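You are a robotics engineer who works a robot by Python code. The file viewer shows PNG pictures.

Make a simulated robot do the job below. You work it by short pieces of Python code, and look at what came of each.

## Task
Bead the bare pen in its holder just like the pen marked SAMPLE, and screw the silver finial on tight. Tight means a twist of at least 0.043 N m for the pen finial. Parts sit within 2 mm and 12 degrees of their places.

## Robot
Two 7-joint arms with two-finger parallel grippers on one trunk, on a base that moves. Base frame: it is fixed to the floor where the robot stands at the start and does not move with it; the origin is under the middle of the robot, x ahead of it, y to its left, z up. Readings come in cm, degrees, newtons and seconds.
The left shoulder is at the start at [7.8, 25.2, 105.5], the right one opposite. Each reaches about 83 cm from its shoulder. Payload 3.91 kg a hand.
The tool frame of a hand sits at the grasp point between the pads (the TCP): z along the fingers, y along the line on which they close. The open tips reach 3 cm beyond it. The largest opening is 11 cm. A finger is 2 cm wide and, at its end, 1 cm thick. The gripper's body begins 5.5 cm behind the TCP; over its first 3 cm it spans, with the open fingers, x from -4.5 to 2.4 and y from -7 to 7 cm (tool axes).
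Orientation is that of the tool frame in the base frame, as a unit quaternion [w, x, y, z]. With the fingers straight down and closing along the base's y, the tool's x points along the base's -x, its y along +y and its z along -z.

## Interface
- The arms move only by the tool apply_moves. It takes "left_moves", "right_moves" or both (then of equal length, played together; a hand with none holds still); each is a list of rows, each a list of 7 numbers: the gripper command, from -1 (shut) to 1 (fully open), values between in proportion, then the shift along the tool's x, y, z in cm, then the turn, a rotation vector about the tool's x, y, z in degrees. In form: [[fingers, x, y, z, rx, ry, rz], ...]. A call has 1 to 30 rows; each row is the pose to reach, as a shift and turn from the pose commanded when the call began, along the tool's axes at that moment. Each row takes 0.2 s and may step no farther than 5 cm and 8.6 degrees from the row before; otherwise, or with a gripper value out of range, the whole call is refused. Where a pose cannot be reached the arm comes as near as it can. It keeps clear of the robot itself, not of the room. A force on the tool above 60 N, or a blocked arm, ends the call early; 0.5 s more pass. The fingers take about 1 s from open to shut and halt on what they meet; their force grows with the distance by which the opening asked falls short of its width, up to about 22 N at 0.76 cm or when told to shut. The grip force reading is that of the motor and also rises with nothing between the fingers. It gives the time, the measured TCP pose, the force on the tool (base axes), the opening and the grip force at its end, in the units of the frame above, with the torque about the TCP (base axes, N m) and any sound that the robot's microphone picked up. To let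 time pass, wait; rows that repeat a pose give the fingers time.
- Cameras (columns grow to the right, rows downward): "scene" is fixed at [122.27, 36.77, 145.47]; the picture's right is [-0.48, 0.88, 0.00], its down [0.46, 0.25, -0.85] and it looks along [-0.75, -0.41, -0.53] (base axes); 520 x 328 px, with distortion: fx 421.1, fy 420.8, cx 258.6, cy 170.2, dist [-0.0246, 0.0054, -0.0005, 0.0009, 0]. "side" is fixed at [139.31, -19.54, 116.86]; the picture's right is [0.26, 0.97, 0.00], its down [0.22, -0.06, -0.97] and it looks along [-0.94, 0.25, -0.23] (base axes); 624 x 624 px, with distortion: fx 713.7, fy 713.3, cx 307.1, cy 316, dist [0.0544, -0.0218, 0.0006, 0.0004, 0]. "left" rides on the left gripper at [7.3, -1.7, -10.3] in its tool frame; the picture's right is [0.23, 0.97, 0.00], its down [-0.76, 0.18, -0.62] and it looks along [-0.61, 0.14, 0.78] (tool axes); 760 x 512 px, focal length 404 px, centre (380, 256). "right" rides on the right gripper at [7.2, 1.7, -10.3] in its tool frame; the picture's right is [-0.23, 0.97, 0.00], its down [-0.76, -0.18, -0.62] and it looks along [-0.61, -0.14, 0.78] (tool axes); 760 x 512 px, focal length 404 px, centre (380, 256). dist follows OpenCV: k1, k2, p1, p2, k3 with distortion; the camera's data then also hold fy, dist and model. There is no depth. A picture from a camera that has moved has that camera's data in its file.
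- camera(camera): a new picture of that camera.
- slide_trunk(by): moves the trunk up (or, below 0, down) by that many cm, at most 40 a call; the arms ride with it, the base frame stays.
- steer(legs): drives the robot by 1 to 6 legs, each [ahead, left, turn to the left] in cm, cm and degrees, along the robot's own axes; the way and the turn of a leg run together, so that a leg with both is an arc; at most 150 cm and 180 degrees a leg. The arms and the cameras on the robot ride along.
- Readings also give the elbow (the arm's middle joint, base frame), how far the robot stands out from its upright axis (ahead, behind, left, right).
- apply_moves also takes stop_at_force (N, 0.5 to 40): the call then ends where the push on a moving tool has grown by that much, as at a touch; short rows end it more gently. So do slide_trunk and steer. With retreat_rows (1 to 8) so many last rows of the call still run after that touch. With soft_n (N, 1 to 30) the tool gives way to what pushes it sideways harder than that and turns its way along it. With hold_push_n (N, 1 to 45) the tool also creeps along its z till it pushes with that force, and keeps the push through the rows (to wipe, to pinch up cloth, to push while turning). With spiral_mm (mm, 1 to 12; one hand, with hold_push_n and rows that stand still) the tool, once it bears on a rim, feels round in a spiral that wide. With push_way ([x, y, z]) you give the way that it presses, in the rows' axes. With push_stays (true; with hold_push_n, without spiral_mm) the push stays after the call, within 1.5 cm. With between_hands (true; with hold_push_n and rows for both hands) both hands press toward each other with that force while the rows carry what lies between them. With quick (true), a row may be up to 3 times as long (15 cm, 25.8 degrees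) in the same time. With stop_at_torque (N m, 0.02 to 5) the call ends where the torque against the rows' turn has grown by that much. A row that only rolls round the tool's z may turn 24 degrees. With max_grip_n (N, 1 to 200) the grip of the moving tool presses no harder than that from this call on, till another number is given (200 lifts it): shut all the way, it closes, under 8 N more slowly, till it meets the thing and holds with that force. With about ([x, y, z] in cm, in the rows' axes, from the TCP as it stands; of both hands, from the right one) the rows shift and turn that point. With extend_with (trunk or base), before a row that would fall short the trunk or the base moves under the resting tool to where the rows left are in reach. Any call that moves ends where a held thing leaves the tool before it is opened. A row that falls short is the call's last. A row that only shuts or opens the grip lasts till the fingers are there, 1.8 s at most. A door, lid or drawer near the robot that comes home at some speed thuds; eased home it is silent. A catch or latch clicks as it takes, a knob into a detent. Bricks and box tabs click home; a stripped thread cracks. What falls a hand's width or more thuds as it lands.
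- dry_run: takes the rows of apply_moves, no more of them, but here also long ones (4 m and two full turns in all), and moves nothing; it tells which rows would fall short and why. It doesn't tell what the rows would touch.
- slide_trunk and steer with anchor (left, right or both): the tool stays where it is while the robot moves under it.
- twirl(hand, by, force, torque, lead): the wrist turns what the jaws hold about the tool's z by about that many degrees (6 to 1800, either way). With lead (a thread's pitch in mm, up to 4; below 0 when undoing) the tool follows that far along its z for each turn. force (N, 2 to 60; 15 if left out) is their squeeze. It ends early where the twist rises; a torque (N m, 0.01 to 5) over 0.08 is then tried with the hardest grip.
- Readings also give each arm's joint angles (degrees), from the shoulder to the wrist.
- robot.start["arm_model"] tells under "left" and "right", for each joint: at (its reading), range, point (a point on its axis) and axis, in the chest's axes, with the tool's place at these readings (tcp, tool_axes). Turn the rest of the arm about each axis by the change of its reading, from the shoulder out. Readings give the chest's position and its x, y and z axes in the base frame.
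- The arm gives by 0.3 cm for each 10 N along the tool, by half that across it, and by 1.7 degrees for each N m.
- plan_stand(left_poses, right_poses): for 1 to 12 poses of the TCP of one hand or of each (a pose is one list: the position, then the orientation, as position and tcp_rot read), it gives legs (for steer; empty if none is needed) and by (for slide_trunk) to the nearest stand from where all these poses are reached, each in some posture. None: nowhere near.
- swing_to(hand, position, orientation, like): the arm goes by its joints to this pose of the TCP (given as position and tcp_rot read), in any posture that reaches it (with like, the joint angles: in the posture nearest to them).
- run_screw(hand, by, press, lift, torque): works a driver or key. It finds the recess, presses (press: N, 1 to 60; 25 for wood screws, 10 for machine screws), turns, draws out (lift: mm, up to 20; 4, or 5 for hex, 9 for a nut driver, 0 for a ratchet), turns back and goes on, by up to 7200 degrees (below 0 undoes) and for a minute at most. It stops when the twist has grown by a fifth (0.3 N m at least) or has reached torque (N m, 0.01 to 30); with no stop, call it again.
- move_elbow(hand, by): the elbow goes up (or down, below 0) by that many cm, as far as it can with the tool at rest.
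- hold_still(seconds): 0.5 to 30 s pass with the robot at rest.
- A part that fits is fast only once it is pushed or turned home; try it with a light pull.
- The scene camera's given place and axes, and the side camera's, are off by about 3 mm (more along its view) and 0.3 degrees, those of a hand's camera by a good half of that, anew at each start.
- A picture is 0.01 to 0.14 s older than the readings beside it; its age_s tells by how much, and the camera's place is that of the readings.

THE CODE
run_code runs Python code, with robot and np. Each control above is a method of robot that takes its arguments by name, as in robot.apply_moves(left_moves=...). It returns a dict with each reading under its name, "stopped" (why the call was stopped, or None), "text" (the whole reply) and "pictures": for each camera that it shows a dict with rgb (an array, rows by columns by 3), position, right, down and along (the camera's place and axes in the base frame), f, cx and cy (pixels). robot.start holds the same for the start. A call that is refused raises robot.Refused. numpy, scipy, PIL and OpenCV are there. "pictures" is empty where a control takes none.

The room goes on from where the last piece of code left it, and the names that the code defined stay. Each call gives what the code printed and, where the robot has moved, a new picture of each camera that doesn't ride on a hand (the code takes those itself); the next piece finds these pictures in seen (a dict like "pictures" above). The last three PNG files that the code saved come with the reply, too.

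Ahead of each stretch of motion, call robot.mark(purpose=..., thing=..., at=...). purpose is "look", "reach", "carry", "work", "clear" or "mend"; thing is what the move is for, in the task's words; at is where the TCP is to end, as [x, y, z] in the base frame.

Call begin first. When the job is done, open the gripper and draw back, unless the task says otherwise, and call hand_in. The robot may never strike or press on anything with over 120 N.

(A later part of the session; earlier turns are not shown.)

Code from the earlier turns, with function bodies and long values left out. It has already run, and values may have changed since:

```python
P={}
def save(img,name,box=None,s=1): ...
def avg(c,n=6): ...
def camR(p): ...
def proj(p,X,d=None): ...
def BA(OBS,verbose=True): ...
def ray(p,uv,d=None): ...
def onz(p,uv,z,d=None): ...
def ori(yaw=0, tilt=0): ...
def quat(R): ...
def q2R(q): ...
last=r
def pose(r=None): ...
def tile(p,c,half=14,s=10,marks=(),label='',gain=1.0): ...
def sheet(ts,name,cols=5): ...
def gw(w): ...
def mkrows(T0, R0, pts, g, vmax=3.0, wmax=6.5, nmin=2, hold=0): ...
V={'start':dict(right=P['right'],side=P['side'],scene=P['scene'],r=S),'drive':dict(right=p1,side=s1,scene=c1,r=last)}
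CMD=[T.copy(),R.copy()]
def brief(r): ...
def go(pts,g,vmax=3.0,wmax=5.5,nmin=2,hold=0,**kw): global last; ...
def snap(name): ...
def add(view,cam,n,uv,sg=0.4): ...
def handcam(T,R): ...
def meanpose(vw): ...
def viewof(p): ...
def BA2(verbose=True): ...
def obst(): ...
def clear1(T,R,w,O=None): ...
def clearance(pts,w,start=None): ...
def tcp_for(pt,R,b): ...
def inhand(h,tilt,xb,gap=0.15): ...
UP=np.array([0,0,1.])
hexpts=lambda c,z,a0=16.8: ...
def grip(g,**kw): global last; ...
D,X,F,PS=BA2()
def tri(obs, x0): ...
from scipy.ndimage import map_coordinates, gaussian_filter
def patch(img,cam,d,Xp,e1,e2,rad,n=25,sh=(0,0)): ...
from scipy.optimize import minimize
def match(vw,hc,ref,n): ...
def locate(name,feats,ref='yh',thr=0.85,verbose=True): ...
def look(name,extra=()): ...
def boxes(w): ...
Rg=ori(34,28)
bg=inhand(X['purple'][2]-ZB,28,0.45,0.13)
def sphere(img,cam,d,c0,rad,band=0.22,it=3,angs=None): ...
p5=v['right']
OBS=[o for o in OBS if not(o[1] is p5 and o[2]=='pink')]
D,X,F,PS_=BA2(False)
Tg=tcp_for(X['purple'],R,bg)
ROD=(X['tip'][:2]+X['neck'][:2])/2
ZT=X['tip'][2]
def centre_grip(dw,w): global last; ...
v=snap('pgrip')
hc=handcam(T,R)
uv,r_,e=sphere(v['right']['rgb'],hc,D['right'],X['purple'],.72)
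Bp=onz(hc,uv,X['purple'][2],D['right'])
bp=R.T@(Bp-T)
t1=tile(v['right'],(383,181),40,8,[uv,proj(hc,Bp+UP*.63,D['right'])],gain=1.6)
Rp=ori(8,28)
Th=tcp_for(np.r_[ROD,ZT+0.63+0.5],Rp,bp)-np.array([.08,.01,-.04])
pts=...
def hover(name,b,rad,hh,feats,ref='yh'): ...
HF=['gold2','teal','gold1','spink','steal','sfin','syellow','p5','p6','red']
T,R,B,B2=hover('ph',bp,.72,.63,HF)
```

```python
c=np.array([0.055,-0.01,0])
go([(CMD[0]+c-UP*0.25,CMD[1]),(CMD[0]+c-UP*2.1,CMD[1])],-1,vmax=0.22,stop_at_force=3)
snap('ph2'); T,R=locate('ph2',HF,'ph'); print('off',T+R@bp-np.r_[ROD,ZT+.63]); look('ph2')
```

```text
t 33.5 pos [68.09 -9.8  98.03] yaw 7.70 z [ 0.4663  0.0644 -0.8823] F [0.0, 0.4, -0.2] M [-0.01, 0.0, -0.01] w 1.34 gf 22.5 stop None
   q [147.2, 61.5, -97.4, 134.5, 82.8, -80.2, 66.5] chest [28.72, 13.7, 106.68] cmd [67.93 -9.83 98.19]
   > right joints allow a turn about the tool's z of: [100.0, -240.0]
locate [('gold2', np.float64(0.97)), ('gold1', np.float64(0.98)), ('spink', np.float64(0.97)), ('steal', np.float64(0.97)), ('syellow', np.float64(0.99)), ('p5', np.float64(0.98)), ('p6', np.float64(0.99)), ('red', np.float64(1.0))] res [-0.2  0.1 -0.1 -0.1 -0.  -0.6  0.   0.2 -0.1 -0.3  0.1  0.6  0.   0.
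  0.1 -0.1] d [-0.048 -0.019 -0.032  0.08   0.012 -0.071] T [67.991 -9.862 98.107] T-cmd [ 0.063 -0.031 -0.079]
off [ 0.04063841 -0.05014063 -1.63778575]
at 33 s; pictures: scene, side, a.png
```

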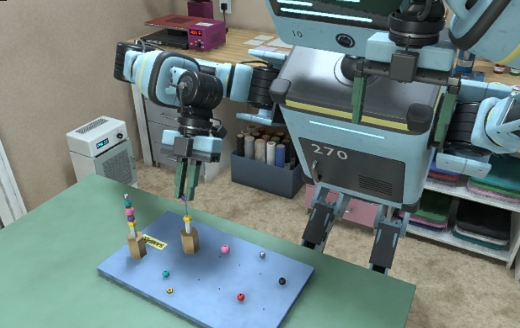

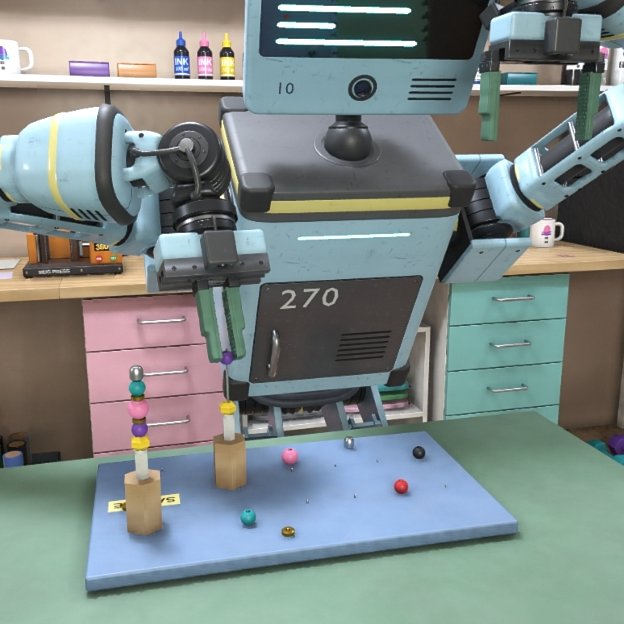

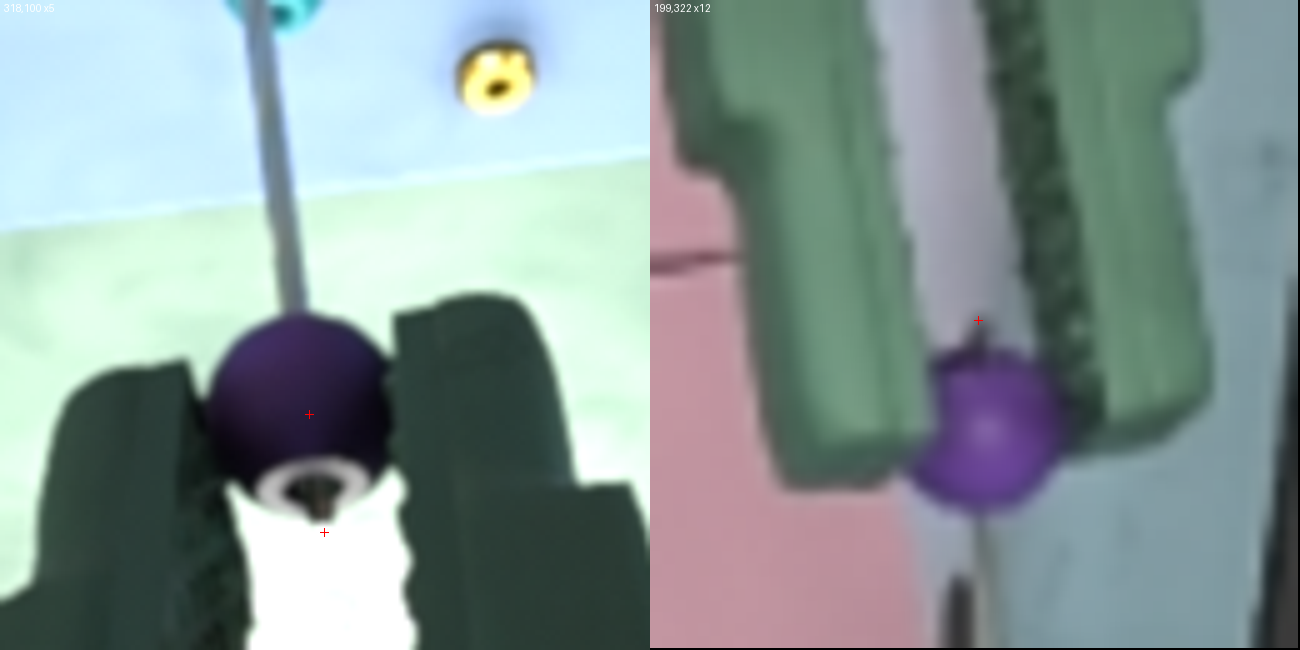

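```python
go([(CMD[0]+np.array([-0.01,0.06,-4.05]),CMD[1])],-1,vmax=0.6,stop_at_force=3.5)
stack_top=92.1
H=lambda k:handcam(*PS[k])
print(tri([(H('yhover2'),D['right'],0,(60.5,258.5),1),(H('ypre'),D['right'],0,(146.5,226),1),(H('yh'),D['right'],0,(171,43),1),(H('ppre'),D['right'],0,(190,96.7),1),(P['side'],D['side'],0,(108,501.1),.7)],[69,-22,81.7]))
print(tri([(H('ppre'),D['right'],0,(225+167/7,133+174/7),.5),(H('yh'),D['right'],0,(193+158/8,46+178/8),.5)],X['gold2']))
Rg=ori(22,19); bg=inhand(.27,19,0.62,0.07); Tg=tcp_for(X['gold2'],Rg,bg); print(bg,Tg,clear1(Tg,Rg,2.3))
pts=[(CMD[0]+np.array([-3.2,-0.5,0.2]),ori(9,27)),(np.array([64.8,-17.5,92.5]),ori(17,22)),(Tg-Rg[:,2]*3.6+Rg[:,0]*0.5,Rg),(Tg-Rg[:,2]*1.0,Rg)]
cl=clearance(pts,2.3); print(cl)
dr=robot.dry_run(right_moves=mkrows(*CMD,pts+[(Tg,Rg)],gw(2.3)))['text']; print(dr)
v=snap('pseat'); sheet([tile(v['side'],(190,400),80,5)],'a.png')
```

```text
t 35.8 pos [68.11 -9.77 93.97] yaw 7.59 z [ 0.4663  0.0639 -0.8823] F [-0.1, -0.2, -0.1] M [-0.01, 0.02, -0.03] w 1.34 gf 22.2 stop None
   q [143.5, 61.8, -101.4, 136.4, 75.7, -76.7, 69.1] chest [28.8, 13.61, 106.55] cmd [67.92 -9.77 94.14]
   > right joints allow a turn about the tool's z of: [100.0, -240.0]
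(array([ 69.82506286, -22.19916979,  81.74604684]), array([-0.04167212, -0.09904237, -0.45940372,  0.2236448 , -0.05725554,
        0.29712786, -0.05105819, -0.12653709,  1.13825669,  0.32803201]))
(array([ 71.7097345 , -20.32908195,  82.21388219]), array([-0.08340441,  0.07876369,  0.11131242, -0.18459477]))
[0.62       0.         2.91932036] [ 71.40014329 -20.48716214  84.91701543] {'f+': 0.95, 'f-': 1.05, 'F+': 1.69, 'F-': 1.72, 'body': 2.9, 'box': 1.01, 'wrist': 3.32, 'cam': 8.44}
{'f+': (0.28, 0), 'f-': (0.04, 1), 'F+': (1.14, 0), 'F-': (0.95, 0), 'body': (3.22, 29), 'box': (1.33, 29), 'wrist': (3.65, 29), 'cam': (8.12, 0)}
every row is in reach
at 36 s; pictures: scene, side, a.png
```

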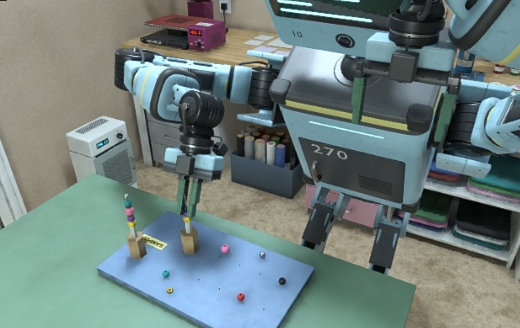

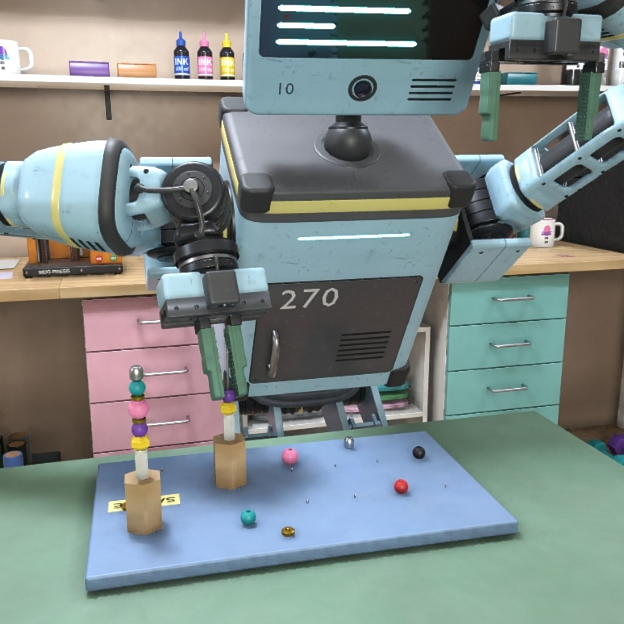

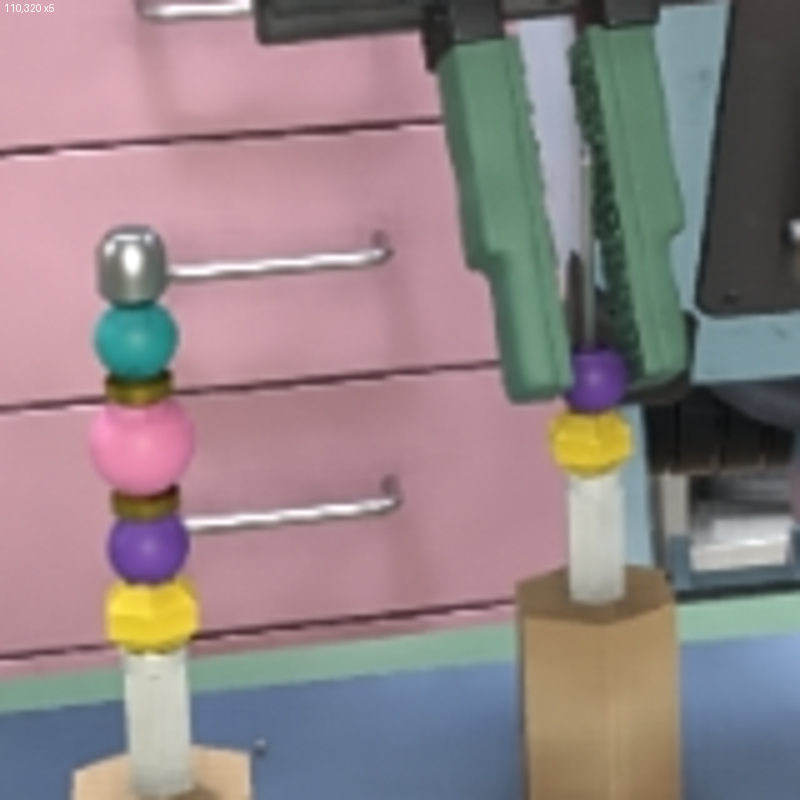

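```python
ZB=81.72
G2=np.array([71.725,-20.34,81.97]); bg=inhand(.24,19,0.62,0.05); Tg=tcp_for(G2,Rg,bg)
pts=[(CMD[0]+np.array([-1.8,-0.25,0.1]),CMD[1]),(CMD[0]+np.array([-3.4,-1.2,0.1]),ori(10,27)),(np.array([65.2,-17.5,92.3]),ori(17,22)),(Tg-Rg[:,2]*3.6+Rg[:,0]*0.5,Rg),(Tg-Rg[:,2]*0.8,Rg)]
print(clearance(pts,2.4))
robot.mark(purpose='clear',thing='purple bead',at=pts[1][0].round(2).tolist())
grip(gw(2.4))
robot.mark(purpose='reach',thing='gold spacer bead',at=Tg.round(2).tolist())
go(pts,gw(2.4),vmax=1.6,wmax=4.5)
v=snap('gpre'); T,R=meanpose(v); hc=handcam(T,R); print(T,T-CMD[0]); save(v['right']['rgb'],'b.png',None,1.5)
def ringpts(c,r,n=12): return [c+r*np.array([np.cos(a),np.sin(a),0]) for a in np.arange(n)*2*np.pi/n]
def ftips(T,R,w): return [T+R@np.array([x*.97,y*(w/2+.1),3]) for x in(-1,1) for y in(-1,1)]
sheet([tile(v['right'],proj(hc,G2,D['right']),32,10,proj(hc,[G2+UP*.24]+ringpts(G2+UP*.24,.5),D['right']),gain=1.3),tile(v['side'],(122,495),32,10,proj(P['side'],ftips(T,R,2.4),D['side']))],'a.png')
```

```text
{'f+': (0.32, 0), 'f-': (0.14, 1), 'F+': (1.16, 0), 'F-': (1.01, 0), 'body': (3.17, 29), 'box': (1.28, 29), 'wrist': (3.6, 29), 'cam': (8.04, 0)}
t 36.3 pos [68.06 -9.77 93.98] yaw 7.73 z [ 0.4661  0.0663 -0.8822] F [-0.7, -0.1, 0.5] M [-0.03, -0.02, -0.05] w 2.44 gf 0.1 stop None
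   q [143.4, 61.8, -101.3, 136.5, 75.7, -76.8, 69.2] chest [28.8, 13.61, 106.55] cmd [67.92 -9.77 94.14]
   > right joints allow a turn about the tool's z of: [100.0, -240.0]
t 40.2 pos [ 71.13 -20.62  85.53] yaw 21.41 z [ 0.306   0.122  -0.9442] F [-0.2, -0.4, 0.8] M [0.02, -0.03, 0.0] w 2.44 gf 0.0 stop None
   q [134.8, 74.2, -107.4, 120.9, 81.3, -65.9, 26.9] chest [28.8, 13.61, 106.59] cmd [ 71.14 -20.58  85.7 ]
   > right joints allow a turn about the tool's z of: [140.0, -200.0]
[ 71.13418085 -20.6110433   85.61156779] [-0.00844196 -0.03574764 -0.08697095]
at 40 s; pictures: scene, side, b.png, a.png
```

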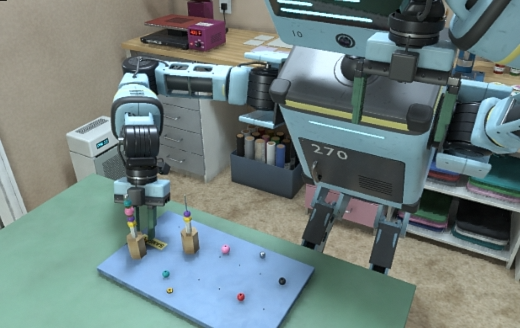

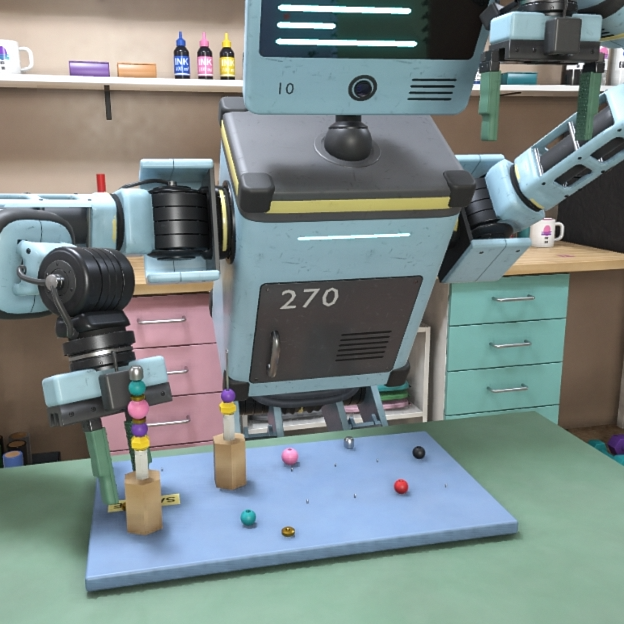

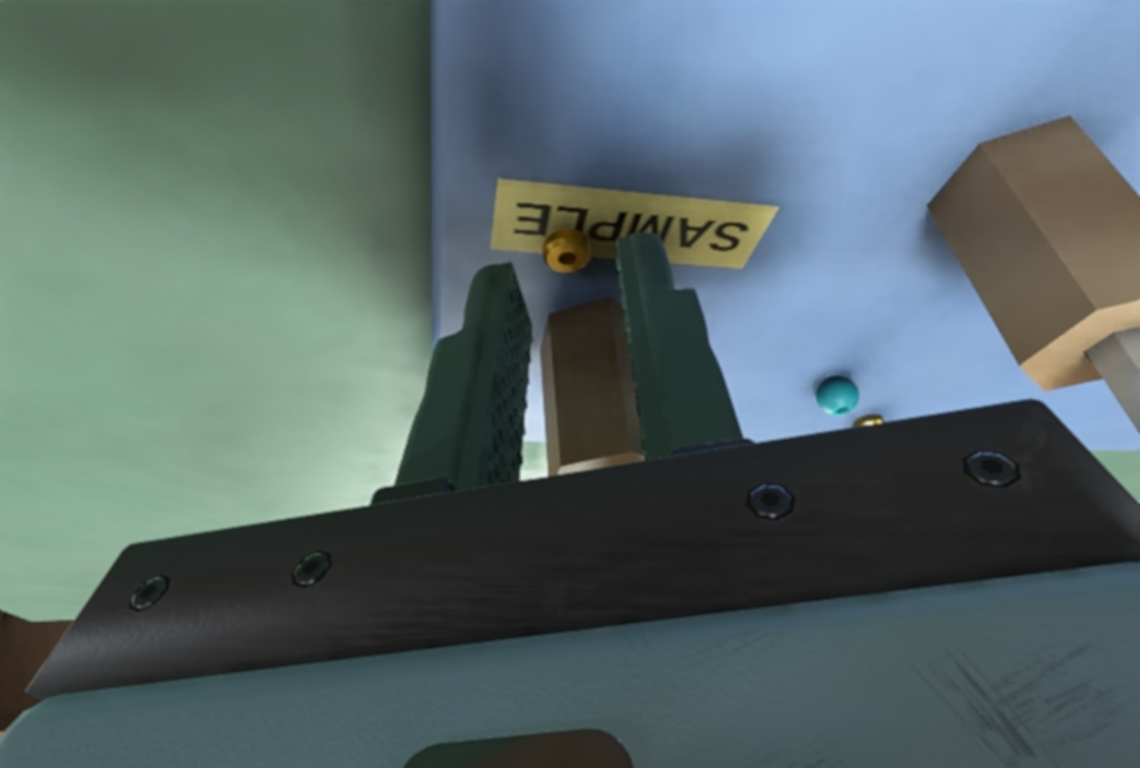

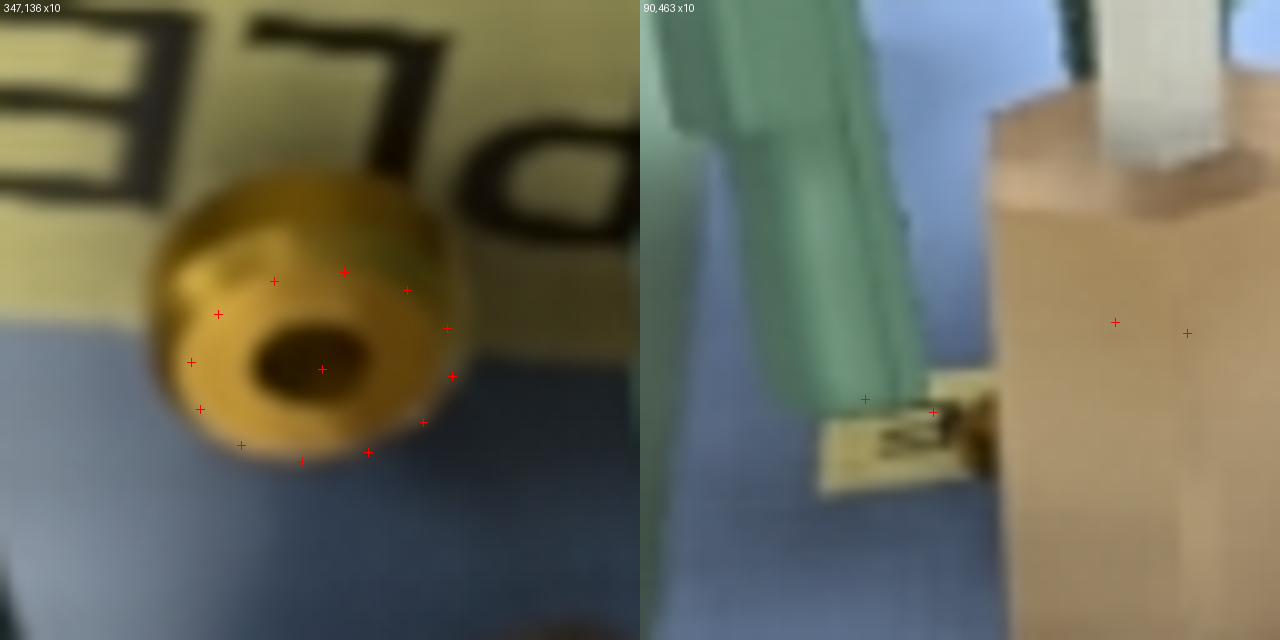

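```python
Gm=onz(hc,(378.1,172.3),82.21,D['right'])-UP*.24; print(Gm,R.T@(Gm-T))
Tg=tcp_for(Gm,R,bg)
go([(CMD[0]+Tg-T,Rg)],gw(2.4),vmax=0.3,stop_at_force=2.5)
v=snap('gat'); T,R=meanpose(v); hc=handcam(T,R); print(T,T-CMD[0],R.T@(Gm-T))
sheet([tile(v['right'],(379,178),32,10,proj(hc,[T+R@bg+UP*.24],D['right']),gain=1.5),tile(v['side'],(122,495),32,10,proj(P['side'],ftips(T,R,2.4),D['side']))],'a.png')
```

```text
[ 71.69432784 -20.3897871   81.97      ] [ 0.63439391 -0.00769183  3.63609958]
t 41.3 pos [ 71.28 -20.6   84.94] yaw 21.56 z [ 0.3075  0.1247 -0.9433] F [-0.2, 0.1, 0.2] M [0.0, 0.01, 0.02] w 2.44 gf 0.1 stop None
   q [133.9, 73.7, -107.7, 120.5, 80.6, -65.0, 27.1] chest [28.79, 13.61, 106.6] cmd [ 71.35 -20.5   85.03]
   > right joints allow a turn about the tool's z of: [140.0, -200.0]
[ 71.33130132 -20.55842655  84.97729555] [-0.01799269 -0.05785965 -0.04990745] [0.6200593  0.01603606 2.96973456]
Traceback (most recent call last):
  File "code34", line 6, in <module>
    sheet([tile(v['right'],(379,178),32,10,proj(hc,[T+R@bg+UP*.24],D['right']),gain=1.5),tile(v['side'],(122,495),32,10,proj(P['side'],ftips(T,R,2.4),D['side']))],'a.png')
           ~~~~^^^^^^^^^^^^^^^^^^^^^^^^^^^^^^^^^^^^^^^^^^^^^^^^^^^^^^^^^^^^^^^^^^^^^^^^^
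  File "code6", line 12, in tile
    u,v=(m[0]-x0)*s,(m[1]-y0)*s
         ~^^^
IndexError: invalid index to scalar variable.
at 41 s; pictures: scene, side
```

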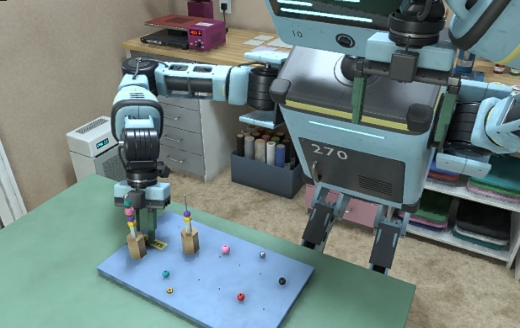

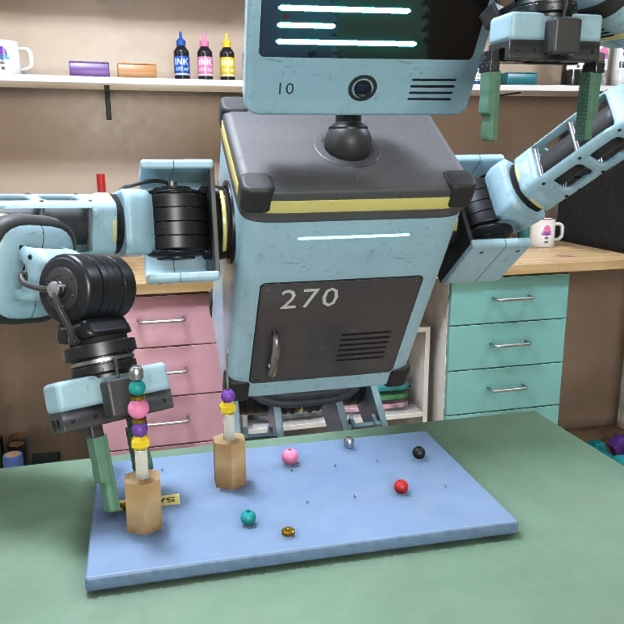

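```python
sheet([tile(v['right'],(379,178),40,8,proj(hc,[T+R@bg+UP*.24,Gm+UP*.24],D['right']),gain=1.5),tile(v['side'],(122,495),32,10,proj(P['side'],ftips(T,R,2.4),D['side']))],'a.png')
print([round(p[2],2) for p in ftips(T,R,2.4)])
```

```text
[np.float64(82.47), np.float64(82.47), np.float64(81.82), np.float64(81.83)]
at 41 s; pictures: a.png
```

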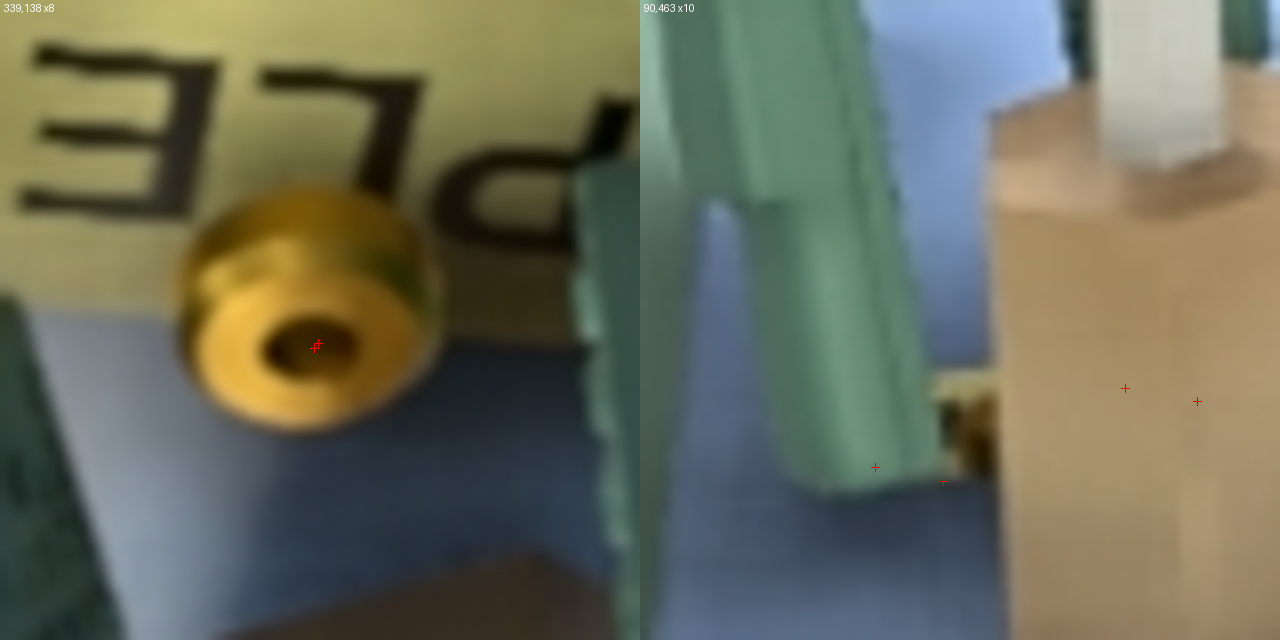

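```python
centre_grip(-UP*0.06,2.0)
v=snap('ggrip'); T,R=meanpose(v); hc=handcam(T,R); print(T,T-CMD[0],R.T@(Gm-T))
sheet([tile(v['right'],(379,178),40,8,proj(hc,[T+R@bg+UP*.24,Gm+UP*.24],D['right']),gain=1.5),tile(v['side'],(122,495),32,10,proj(P['side'],ftips(T,R,1.1),D['side']))],'a.png')
```

```text
t 42.5 pos [ 71.31 -20.57  84.94] yaw 21.51 z [ 0.3007  0.1194 -0.9462] F [-0.2, -0.3, 0.2] M [0.0, -0.03, 0.0] w 1.11 gf 22.1 stop None
   q [134.0, 73.3, -107.6, 120.2, 80.9, -65.5, 27.1] chest [28.79, 13.61, 106.6] cmd [ 71.35 -20.5   84.97]
   > right joints allow a turn about the tool's z of: [140.0, -200.0]
[ 71.32749481 -20.5394896   84.96551765] [-0.02179921 -0.0389227  -0.00168535] [0.5921323  0.00438342 2.96301593]
at 43 s; pictures: scene, side, a.png
```

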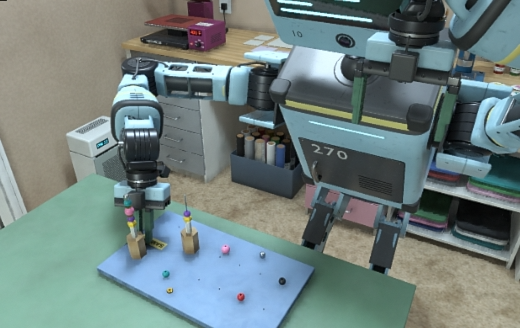

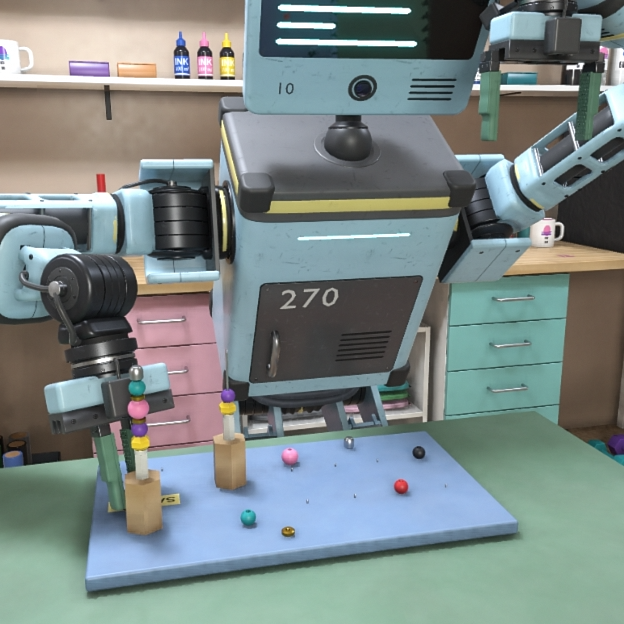

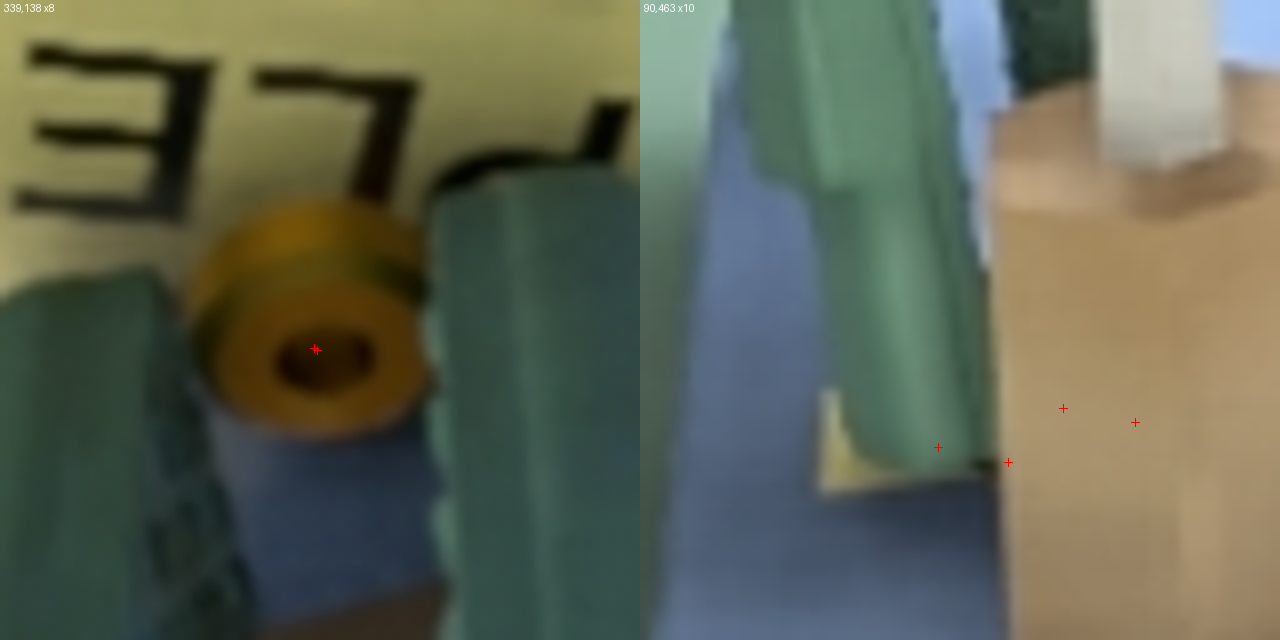

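```python
bs=R.T@(onz(hc,(379.6,182.75),82.22,D['right'])-UP*.24-T); print(bs)
Rp=ori(2,19); Th=tcp_for(np.r_[ROD,ZT+0.24+0.55],Rp,bs)-np.array([.07,0,-.04])
pts=[(CMD[0]+np.array([-1.1,-0.3,3.0]),Rg),(np.array([68.2,-17.0,96.5]),ori(13,19)),(Th+np.array([-0.1,-1.2,1.7]),ori(3,19)),(Th+UP*1.0,Rp),(Th,Rp)]
print(clearance(pts,1.2))
robot.mark(purpose='carry',thing='gold spacer bead',at=tcp_for(np.r_[ROD,92.3],Rp,bs).round(2).tolist())
go(pts,-1,vmax=1.6,wmax=4.5)
HF=['teal','gold1','spink','steal','sfin','syellow','p5','p6','red','neck']
def hover2(name,b,hh,rr,feats,ref='yh'):
    v=snap(name); T,R=locate(name,feats,ref,thr=.8); hc=handcam(T,R); B=T+R@b
    print('by grasp',(B-np.r_[ROD,ZT+hh]).round(3))
    sheet([tile(v['right'],(380,165),35,9,list(proj(hc,[X['tip'],X['neck'],B+UP*hh],D['right'])),gain=1.15),tile(v['side'],proj(P['side'],B,D['side'])+[0,4],15,21,proj(P['side'],[X['tip'],B]+ringpts(B+UP*hh,rr,8)+ringpts(B-UP*hh,rr,8),D['side']),gain=1.2)],'a.png')
    return T,R,B
T,R,B=hover2('gh',bs,.24,.5,HF)
```

```text
[0.54227406 0.0289032  2.96946309]
{'f+': (0.97, 29), 'f-': (0.92, 0), 'F+': (1.8, 0), 'F-': (1.71, 0), 'body': (3.09, 0), 'box': (1.2, 0), 'wrist': (3.51, 0), 'cam': (8.63, 0)}
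t 46.8 pos [ 68.35  -9.72 100.38] yaw 1.96 z [ 0.3254  0.0096 -0.9455] F [-0.4, -0.4, -0.4] M [-0.01, 0.01, -0.01] w 1.1 gf 22.1 stop None
   q [148.1, 56.4, -94.0, 126.4, 93.8, -88.4, 67.9] chest [28.8, 13.6, 106.56] cmd [ 68.23  -9.74 100.36]
   > right joints allow a turn about the tool's z of: [100.0, -240.0]
locate [('teal', np.float64(0.99)), ('gold1', np.float64(1.0)), ('spink', np.float64(0.99)), ('steal', np.float64(0.99)), ('sfin', np.float64(0.99)), ('syellow', np.float64(0.99)), ('p5', np.float64(0.83)), ('p6', np.float64(0.99)), ('red', np.float64(1.0)), ('neck', np.float64(0.99))] res [-0.1  0.2  0.   0.2 -0.1 -0.2 -0.1 -0.1  0.   0.1 -0.  -0.1 -0.1 -0.4
 -0.1 -0.1  0.   0.1  0.3  0.1] d [-0.045  0.003 -0.035 -0.053  0.081 -0.13 ] T [ 68.246  -9.722 100.36 ] T-cmd [0.015 0.021 0.004]
by grasp [-0.057  0.013  0.594]
at 47 s; pictures: scene, side, a.png
```

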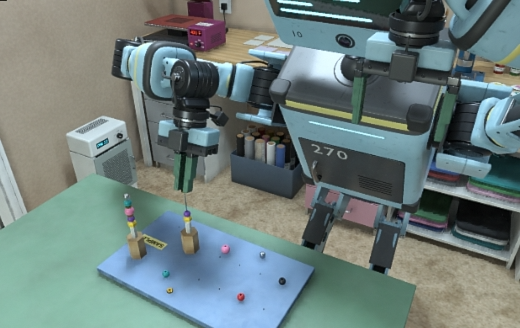

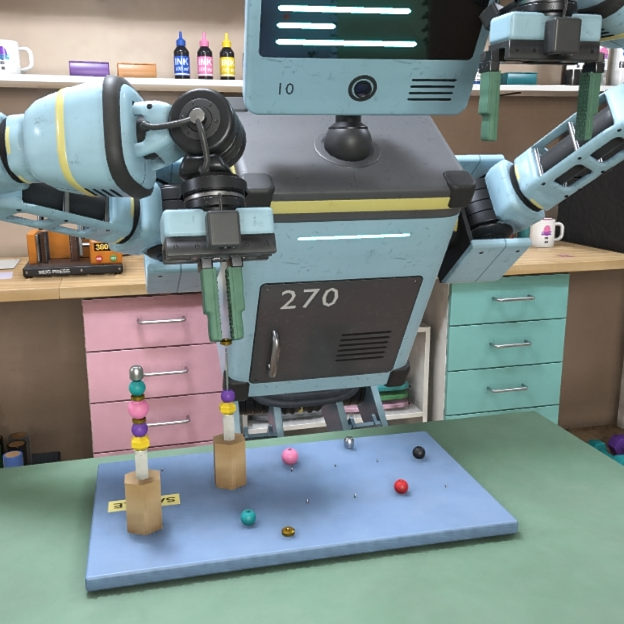

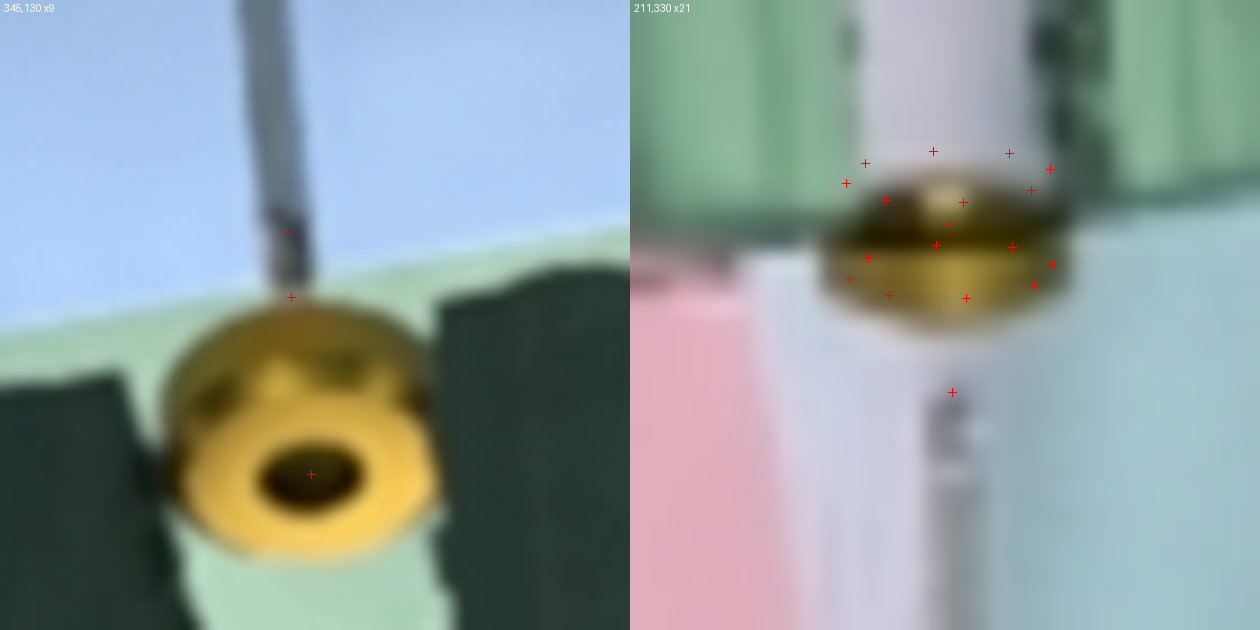

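```python
def handshift(name,ref,cam,pt=(-3.5,0,-7.5),rad=2.6):
    # how far the hand sits from its estimated pose in a fixed camera, relative to the reference view (px)
    Tr,Rr=PS[ref]; T,R=PS[name]; g=np.linspace(-1,1,41); a,b=np.meshgrid(g*rad*1.6,g*rad*.7)
    q=np.array(pt)+np.stack([0*a.ravel(),a.ravel(),b.ravel()],1)
    ua=proj(P[cam],Tr+q@Rr.T,D[cam]); ub=proj(P[cam],T+q@R.T,D[cam])
    sm=lambda im,u:np.stack([map_coordinates(im[...,k],[u[:,1]-.5,u[:,0]-.5],order=1) for k in range(3)],1)
    ia=gaussian_filter(V[ref][cam]['rgb'],(.8,.8,0)); ib=gaussian_filter(V[name][cam]['rgb'],(.8,.8,0))
    A=sm(ia,ua); A-=A.mean(0); A/=np.linalg.norm(A)
    def f(sh):
        Bm=sm(ib,ub+sh); Bm-=Bm.mean(0); return -(A*Bm).sum()/np.linalg.norm(Bm)
    s=minimize(f,[0,0],method='Nelder-Mead',options=dict(xatol=.01,initial_simplex=[[0,0],[.7,0],[0,.7]])); return s.x.round(2),round(-s.fun,3)
for k in['yh2','yh3','yh4','gh']: print(k,handshift(k,'yh','side'),handshift(k,'yh','scene'),handshift(k,'yh','side',(-1,0,0),1.2))
us=np.array([211+(947-630)/21,330+251/21]); hc=handcam(T,R)
B2,rs=tri([(hc,D['right'],UP*.24,(345+311/9,130+477/9),.3),(P['side'],D['side'],0,us,.3)],B); print(B2-np.r_[ROD,ZT+.24],rs,R.T@(B2-T))
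ts=[]
for k,w in(('yh',1.53),('gh',1.1)):
    Tk,Rk=PS[k]; ft=ftips(Tk,Rk,w); c=Tk+Rk@[0,0,3]
    ts+= [tile(V[k]['side'],proj(P['side'],c,D['side']),22,14,proj(P['side'],ft+[X['tip']],D['side'])),tile(V[k]['scene'],proj(P['scene'],c,D['scene']),11,28,proj(P['scene'],ft+[X['tip']]+([B,B2] if k=='gh' else []),D['scene']))]
sheet(ts,'a.png',2)
```

```text
yh2 (array([ 0.07, -0.08]), np.float64(0.999)) (array([ 0.11, -0.  ]), np.float64(0.998)) (array([ 0.05, -0.39]), np.float64(0.992))
yh3 (array([-0.06, -0.09]), np.float64(0.999)) (array([ 0.01, -0.03]), np.float64(0.999)) (array([-0.1 , -0.48]), np.float64(0.993))
yh4 (array([ 0.32, -0.77]), np.float64(0.998)) (array([ 0.33, -0.32]), np.float64(0.997)) (array([ 0.39, -0.94]), np.float64(0.964))
gh (array([-0.01,  0.16]), np.float64(0.998)) (array([ 0.18, -0.07]), np.float64(0.995)) (array([-1.38, -4.13]), np.float64(0.762))
[ 0.06269808 -0.00495106  0.49247042] [-0.18645136  0.01329459  0.51428106 -0.02581286] [0.46222413 0.00716724 3.1042348 ]
at 47 s; pictures: a.png
```

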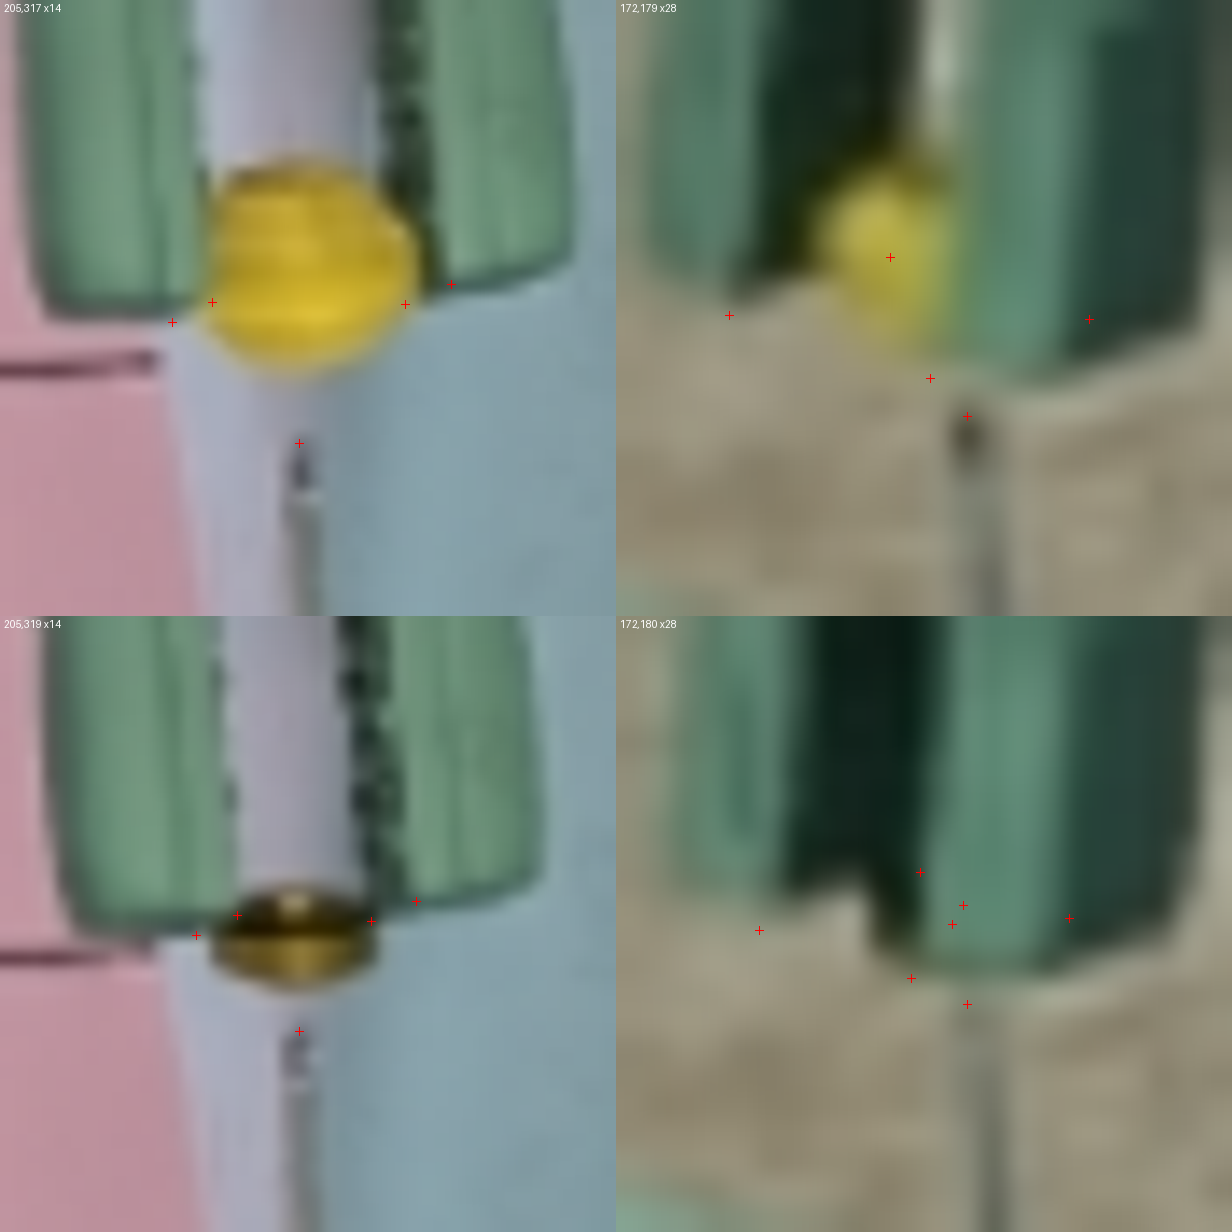

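```python
def thread(c,total,slow=1.2,force=3,g=-1):
    global last
    zs=[0.06,0.15,0.28]; 
    while zs[-1]<total-1e-6:
        rem=total-zs[-1]; prev=zs[-1]-zs[-2]
        st=0.16 if zs[-1]<slow else min(0.48,prev*1.4,max(0.1,rem*0.45))
        zs.append(min(total,zs[-1]+st))
    rows=[[g]+[float(x) for x in CMD[1].T@(np.r_[c,0]*min(1,(i+1)/2)-UP*z)]+[0,0,0] for i,z in enumerate(zs)]
    last=robot.apply_moves(right_moves=rows,stop_at_force=force)
    if last['stopped']: CMD[0]=pose(last)[0]
    else: CMD[0]=CMD[0]+np.r_[c,-total]
    brief(last)
thread([-0.06,0.015],4.85)
v=snap('gseat'); sheet([tile(v['side'],(190,400),80,4),tile(v['right'],(380,180),64,5,gain=1.3)],'a.png')
```

```text
t 51.3 pos [68.25 -9.72 95.32] yaw 1.96 z [ 0.3254  0.0096 -0.9455] F [-0.1, 0.1, 0.1] M [-0.02, -0.01, 0.01] w 1.1 gf 21.9 stop None
   q [142.3, 57.5, -96.5, 129.7, 86.6, -84.6, 70.2] chest [28.79, 13.61, 106.56] cmd [68.17 -9.73 95.51]
   > right joints allow a turn about the tool's z of: [100.0, -240.0]
at 51 s; pictures: scene, side, a.png
```

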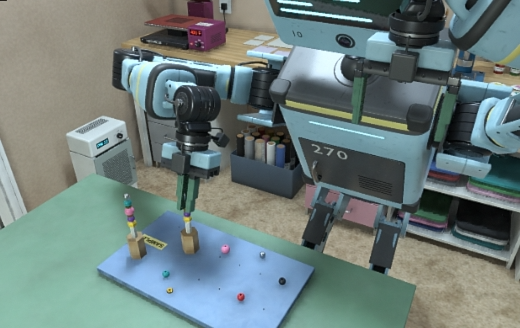

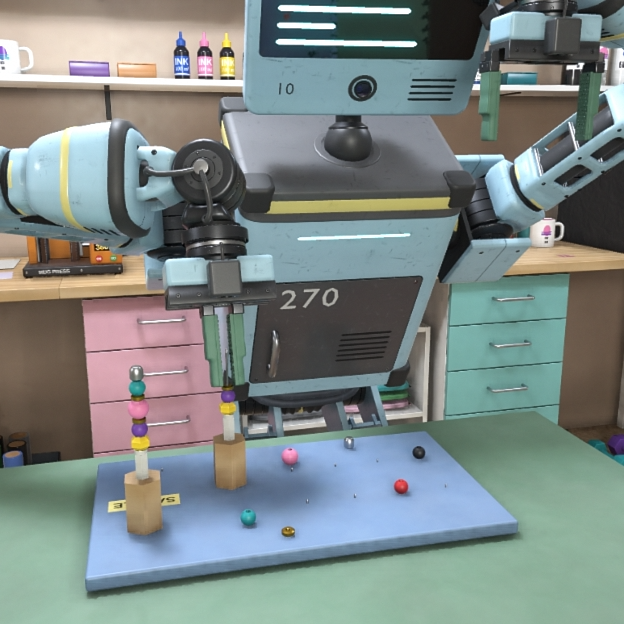

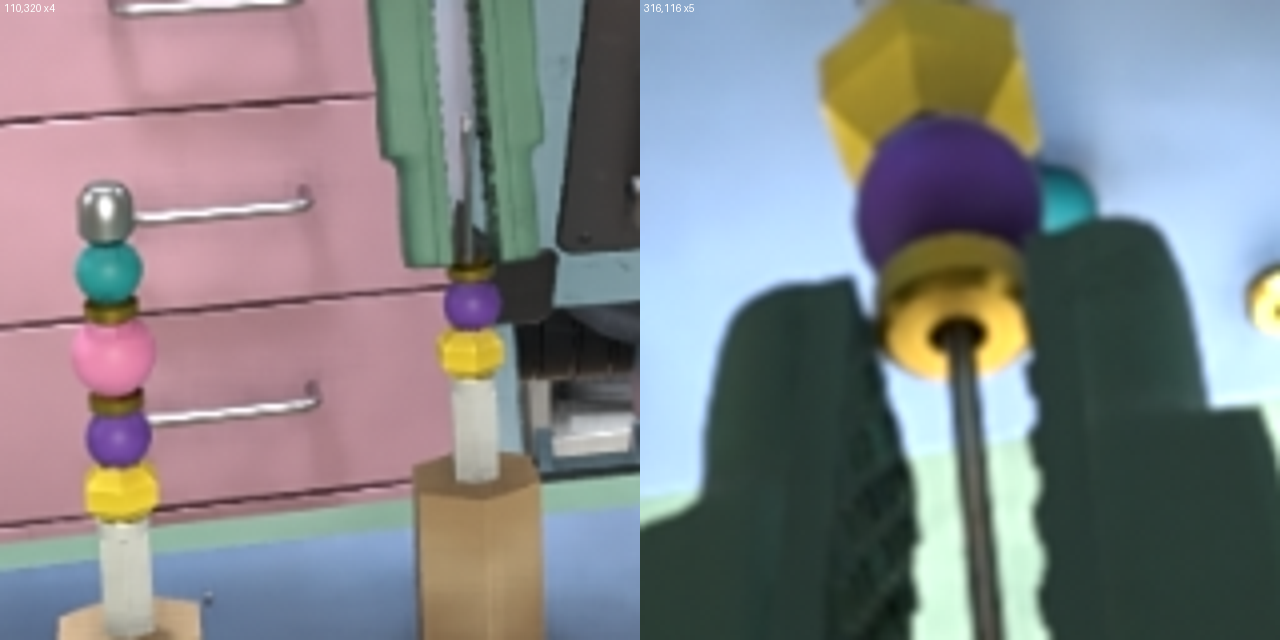

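```python
stack_top=92.6; ZB=81.66
Rg=ori(-6,15); bg=np.array([0.25,0,2.45]); Tg=tcp_for(X['pink'],Rg,bg); print(Tg,clear1(Tg,Rg,3.0),[round(p[2],2) for p in ftips(Tg,Rg,3)])
pts=[(CMD[0]+np.array([-2.0,-0.05,0.1]),CMD[1]),(CMD[0]+np.array([-3.5,1.0,-0.1]),ori(1,18.5)),(np.array([64.2,-3.4,92.0]),ori(-4,16)),(Tg-Rg[:,2]*3.4,Rg),(Tg-Rg[:,2]*1.0,Rg)]
cl=clearance(pts,3.0); print(cl)
dr=robot.dry_run(right_moves=mkrows(*CMD,pts+[(Tg,Rg)],gw(3)))['text']; print(dr)
if 'every row' in dr and min(cl[k][0] for k in('body','box','wrist','cam'))>0.9:
    robot.mark(purpose='clear',thing='gold spacer bead',at=pts[1][0].round(2).tolist())
    grip(gw(3.0))
    robot.mark(purpose='reach',thing='pink bead',at=Tg.round(2).tolist())
    go(pts,gw(3.0),vmax=1.6,wmax=4.5)
    v=snap('kpre'); T,R=meanpose(v); hc=handcam(T,R); print(T,T-CMD[0]); save(v['right']['rgb'],'b.png',None,1.5)
    uv,r_,e=sphere(v['right']['rgb'],hc,D['right'],X['pink'],.92); print(uv,r_)
    sheet([tile(v['right'],proj(hc,X['pink'],D['right']),40,8,[proj(hc,X['pink'],D['right'])]+list(e[::3]),gain=1.0),tile(v['side'],(290,445),32,10,proj(P['side'],ftips(T,R,3)+[X['pink']],D['side']))],'a.png')
```

```text
[65.57723491 -2.41700156 84.98065485] {'f+': 6.86, 'f-': 2.93, 'F+': 7.07, 'F-': 2.88, 'body': 2.26, 'box': 4.34, 'wrist': 4.37, 'cam': 9.61} [np.float64(82.33), np.float64(82.33), np.float64(81.83), np.float64(81.83)]
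{'f+': (0.55, 0), 'f-': (0.57, 0), 'F+': (1.36, 0), 'F-': (1.4, 0), 'body': (2.5, 29), 'box': (4.4, 29), 'wrist': (4.55, 29), 'cam': (8.37, 0)}
every row is in reach
t 51.9 pos [68.25 -9.73 95.32] yaw 1.96 z [ 0.3254  0.0096 -0.9455] F [0.1, 0.9, 0.3] M [-0.02, -0.02, -0.01] w 3.0 gf 0.0 stop None
   q [142.3, 57.5, -96.5, 129.7, 86.6, -84.6, 70.2] chest [28.79, 13.61, 106.56] cmd [68.17 -9.73 95.51]
   > right joints allow a turn about the tool's z of: [100.0, -240.0]
t 55.1 pos [65.43 -2.38 85.96] yaw -6.10 z [ 0.2588 -0.0238 -0.9656] F [0.1, 0.6, 0.7] M [-0.02, -0.03, 0.0] w 3.0 gf 0.1 stop None
   q [132.8, 42.8, -104.2, 131.8, 75.6, -80.8, 96.5] chest [28.77, 13.63, 106.7] cmd [65.32 -2.39 85.95]
   > right joints allow a turn about the tool's z of: [80.0, -270.0]
[65.43059927 -2.42046869 85.94788399] [ 0.11076557 -0.03052109  0.00130332]
[382.56570982 176.88430778] 0.9317718739288574
at 55 s; pictures: scene, side, b.png, a.png
```

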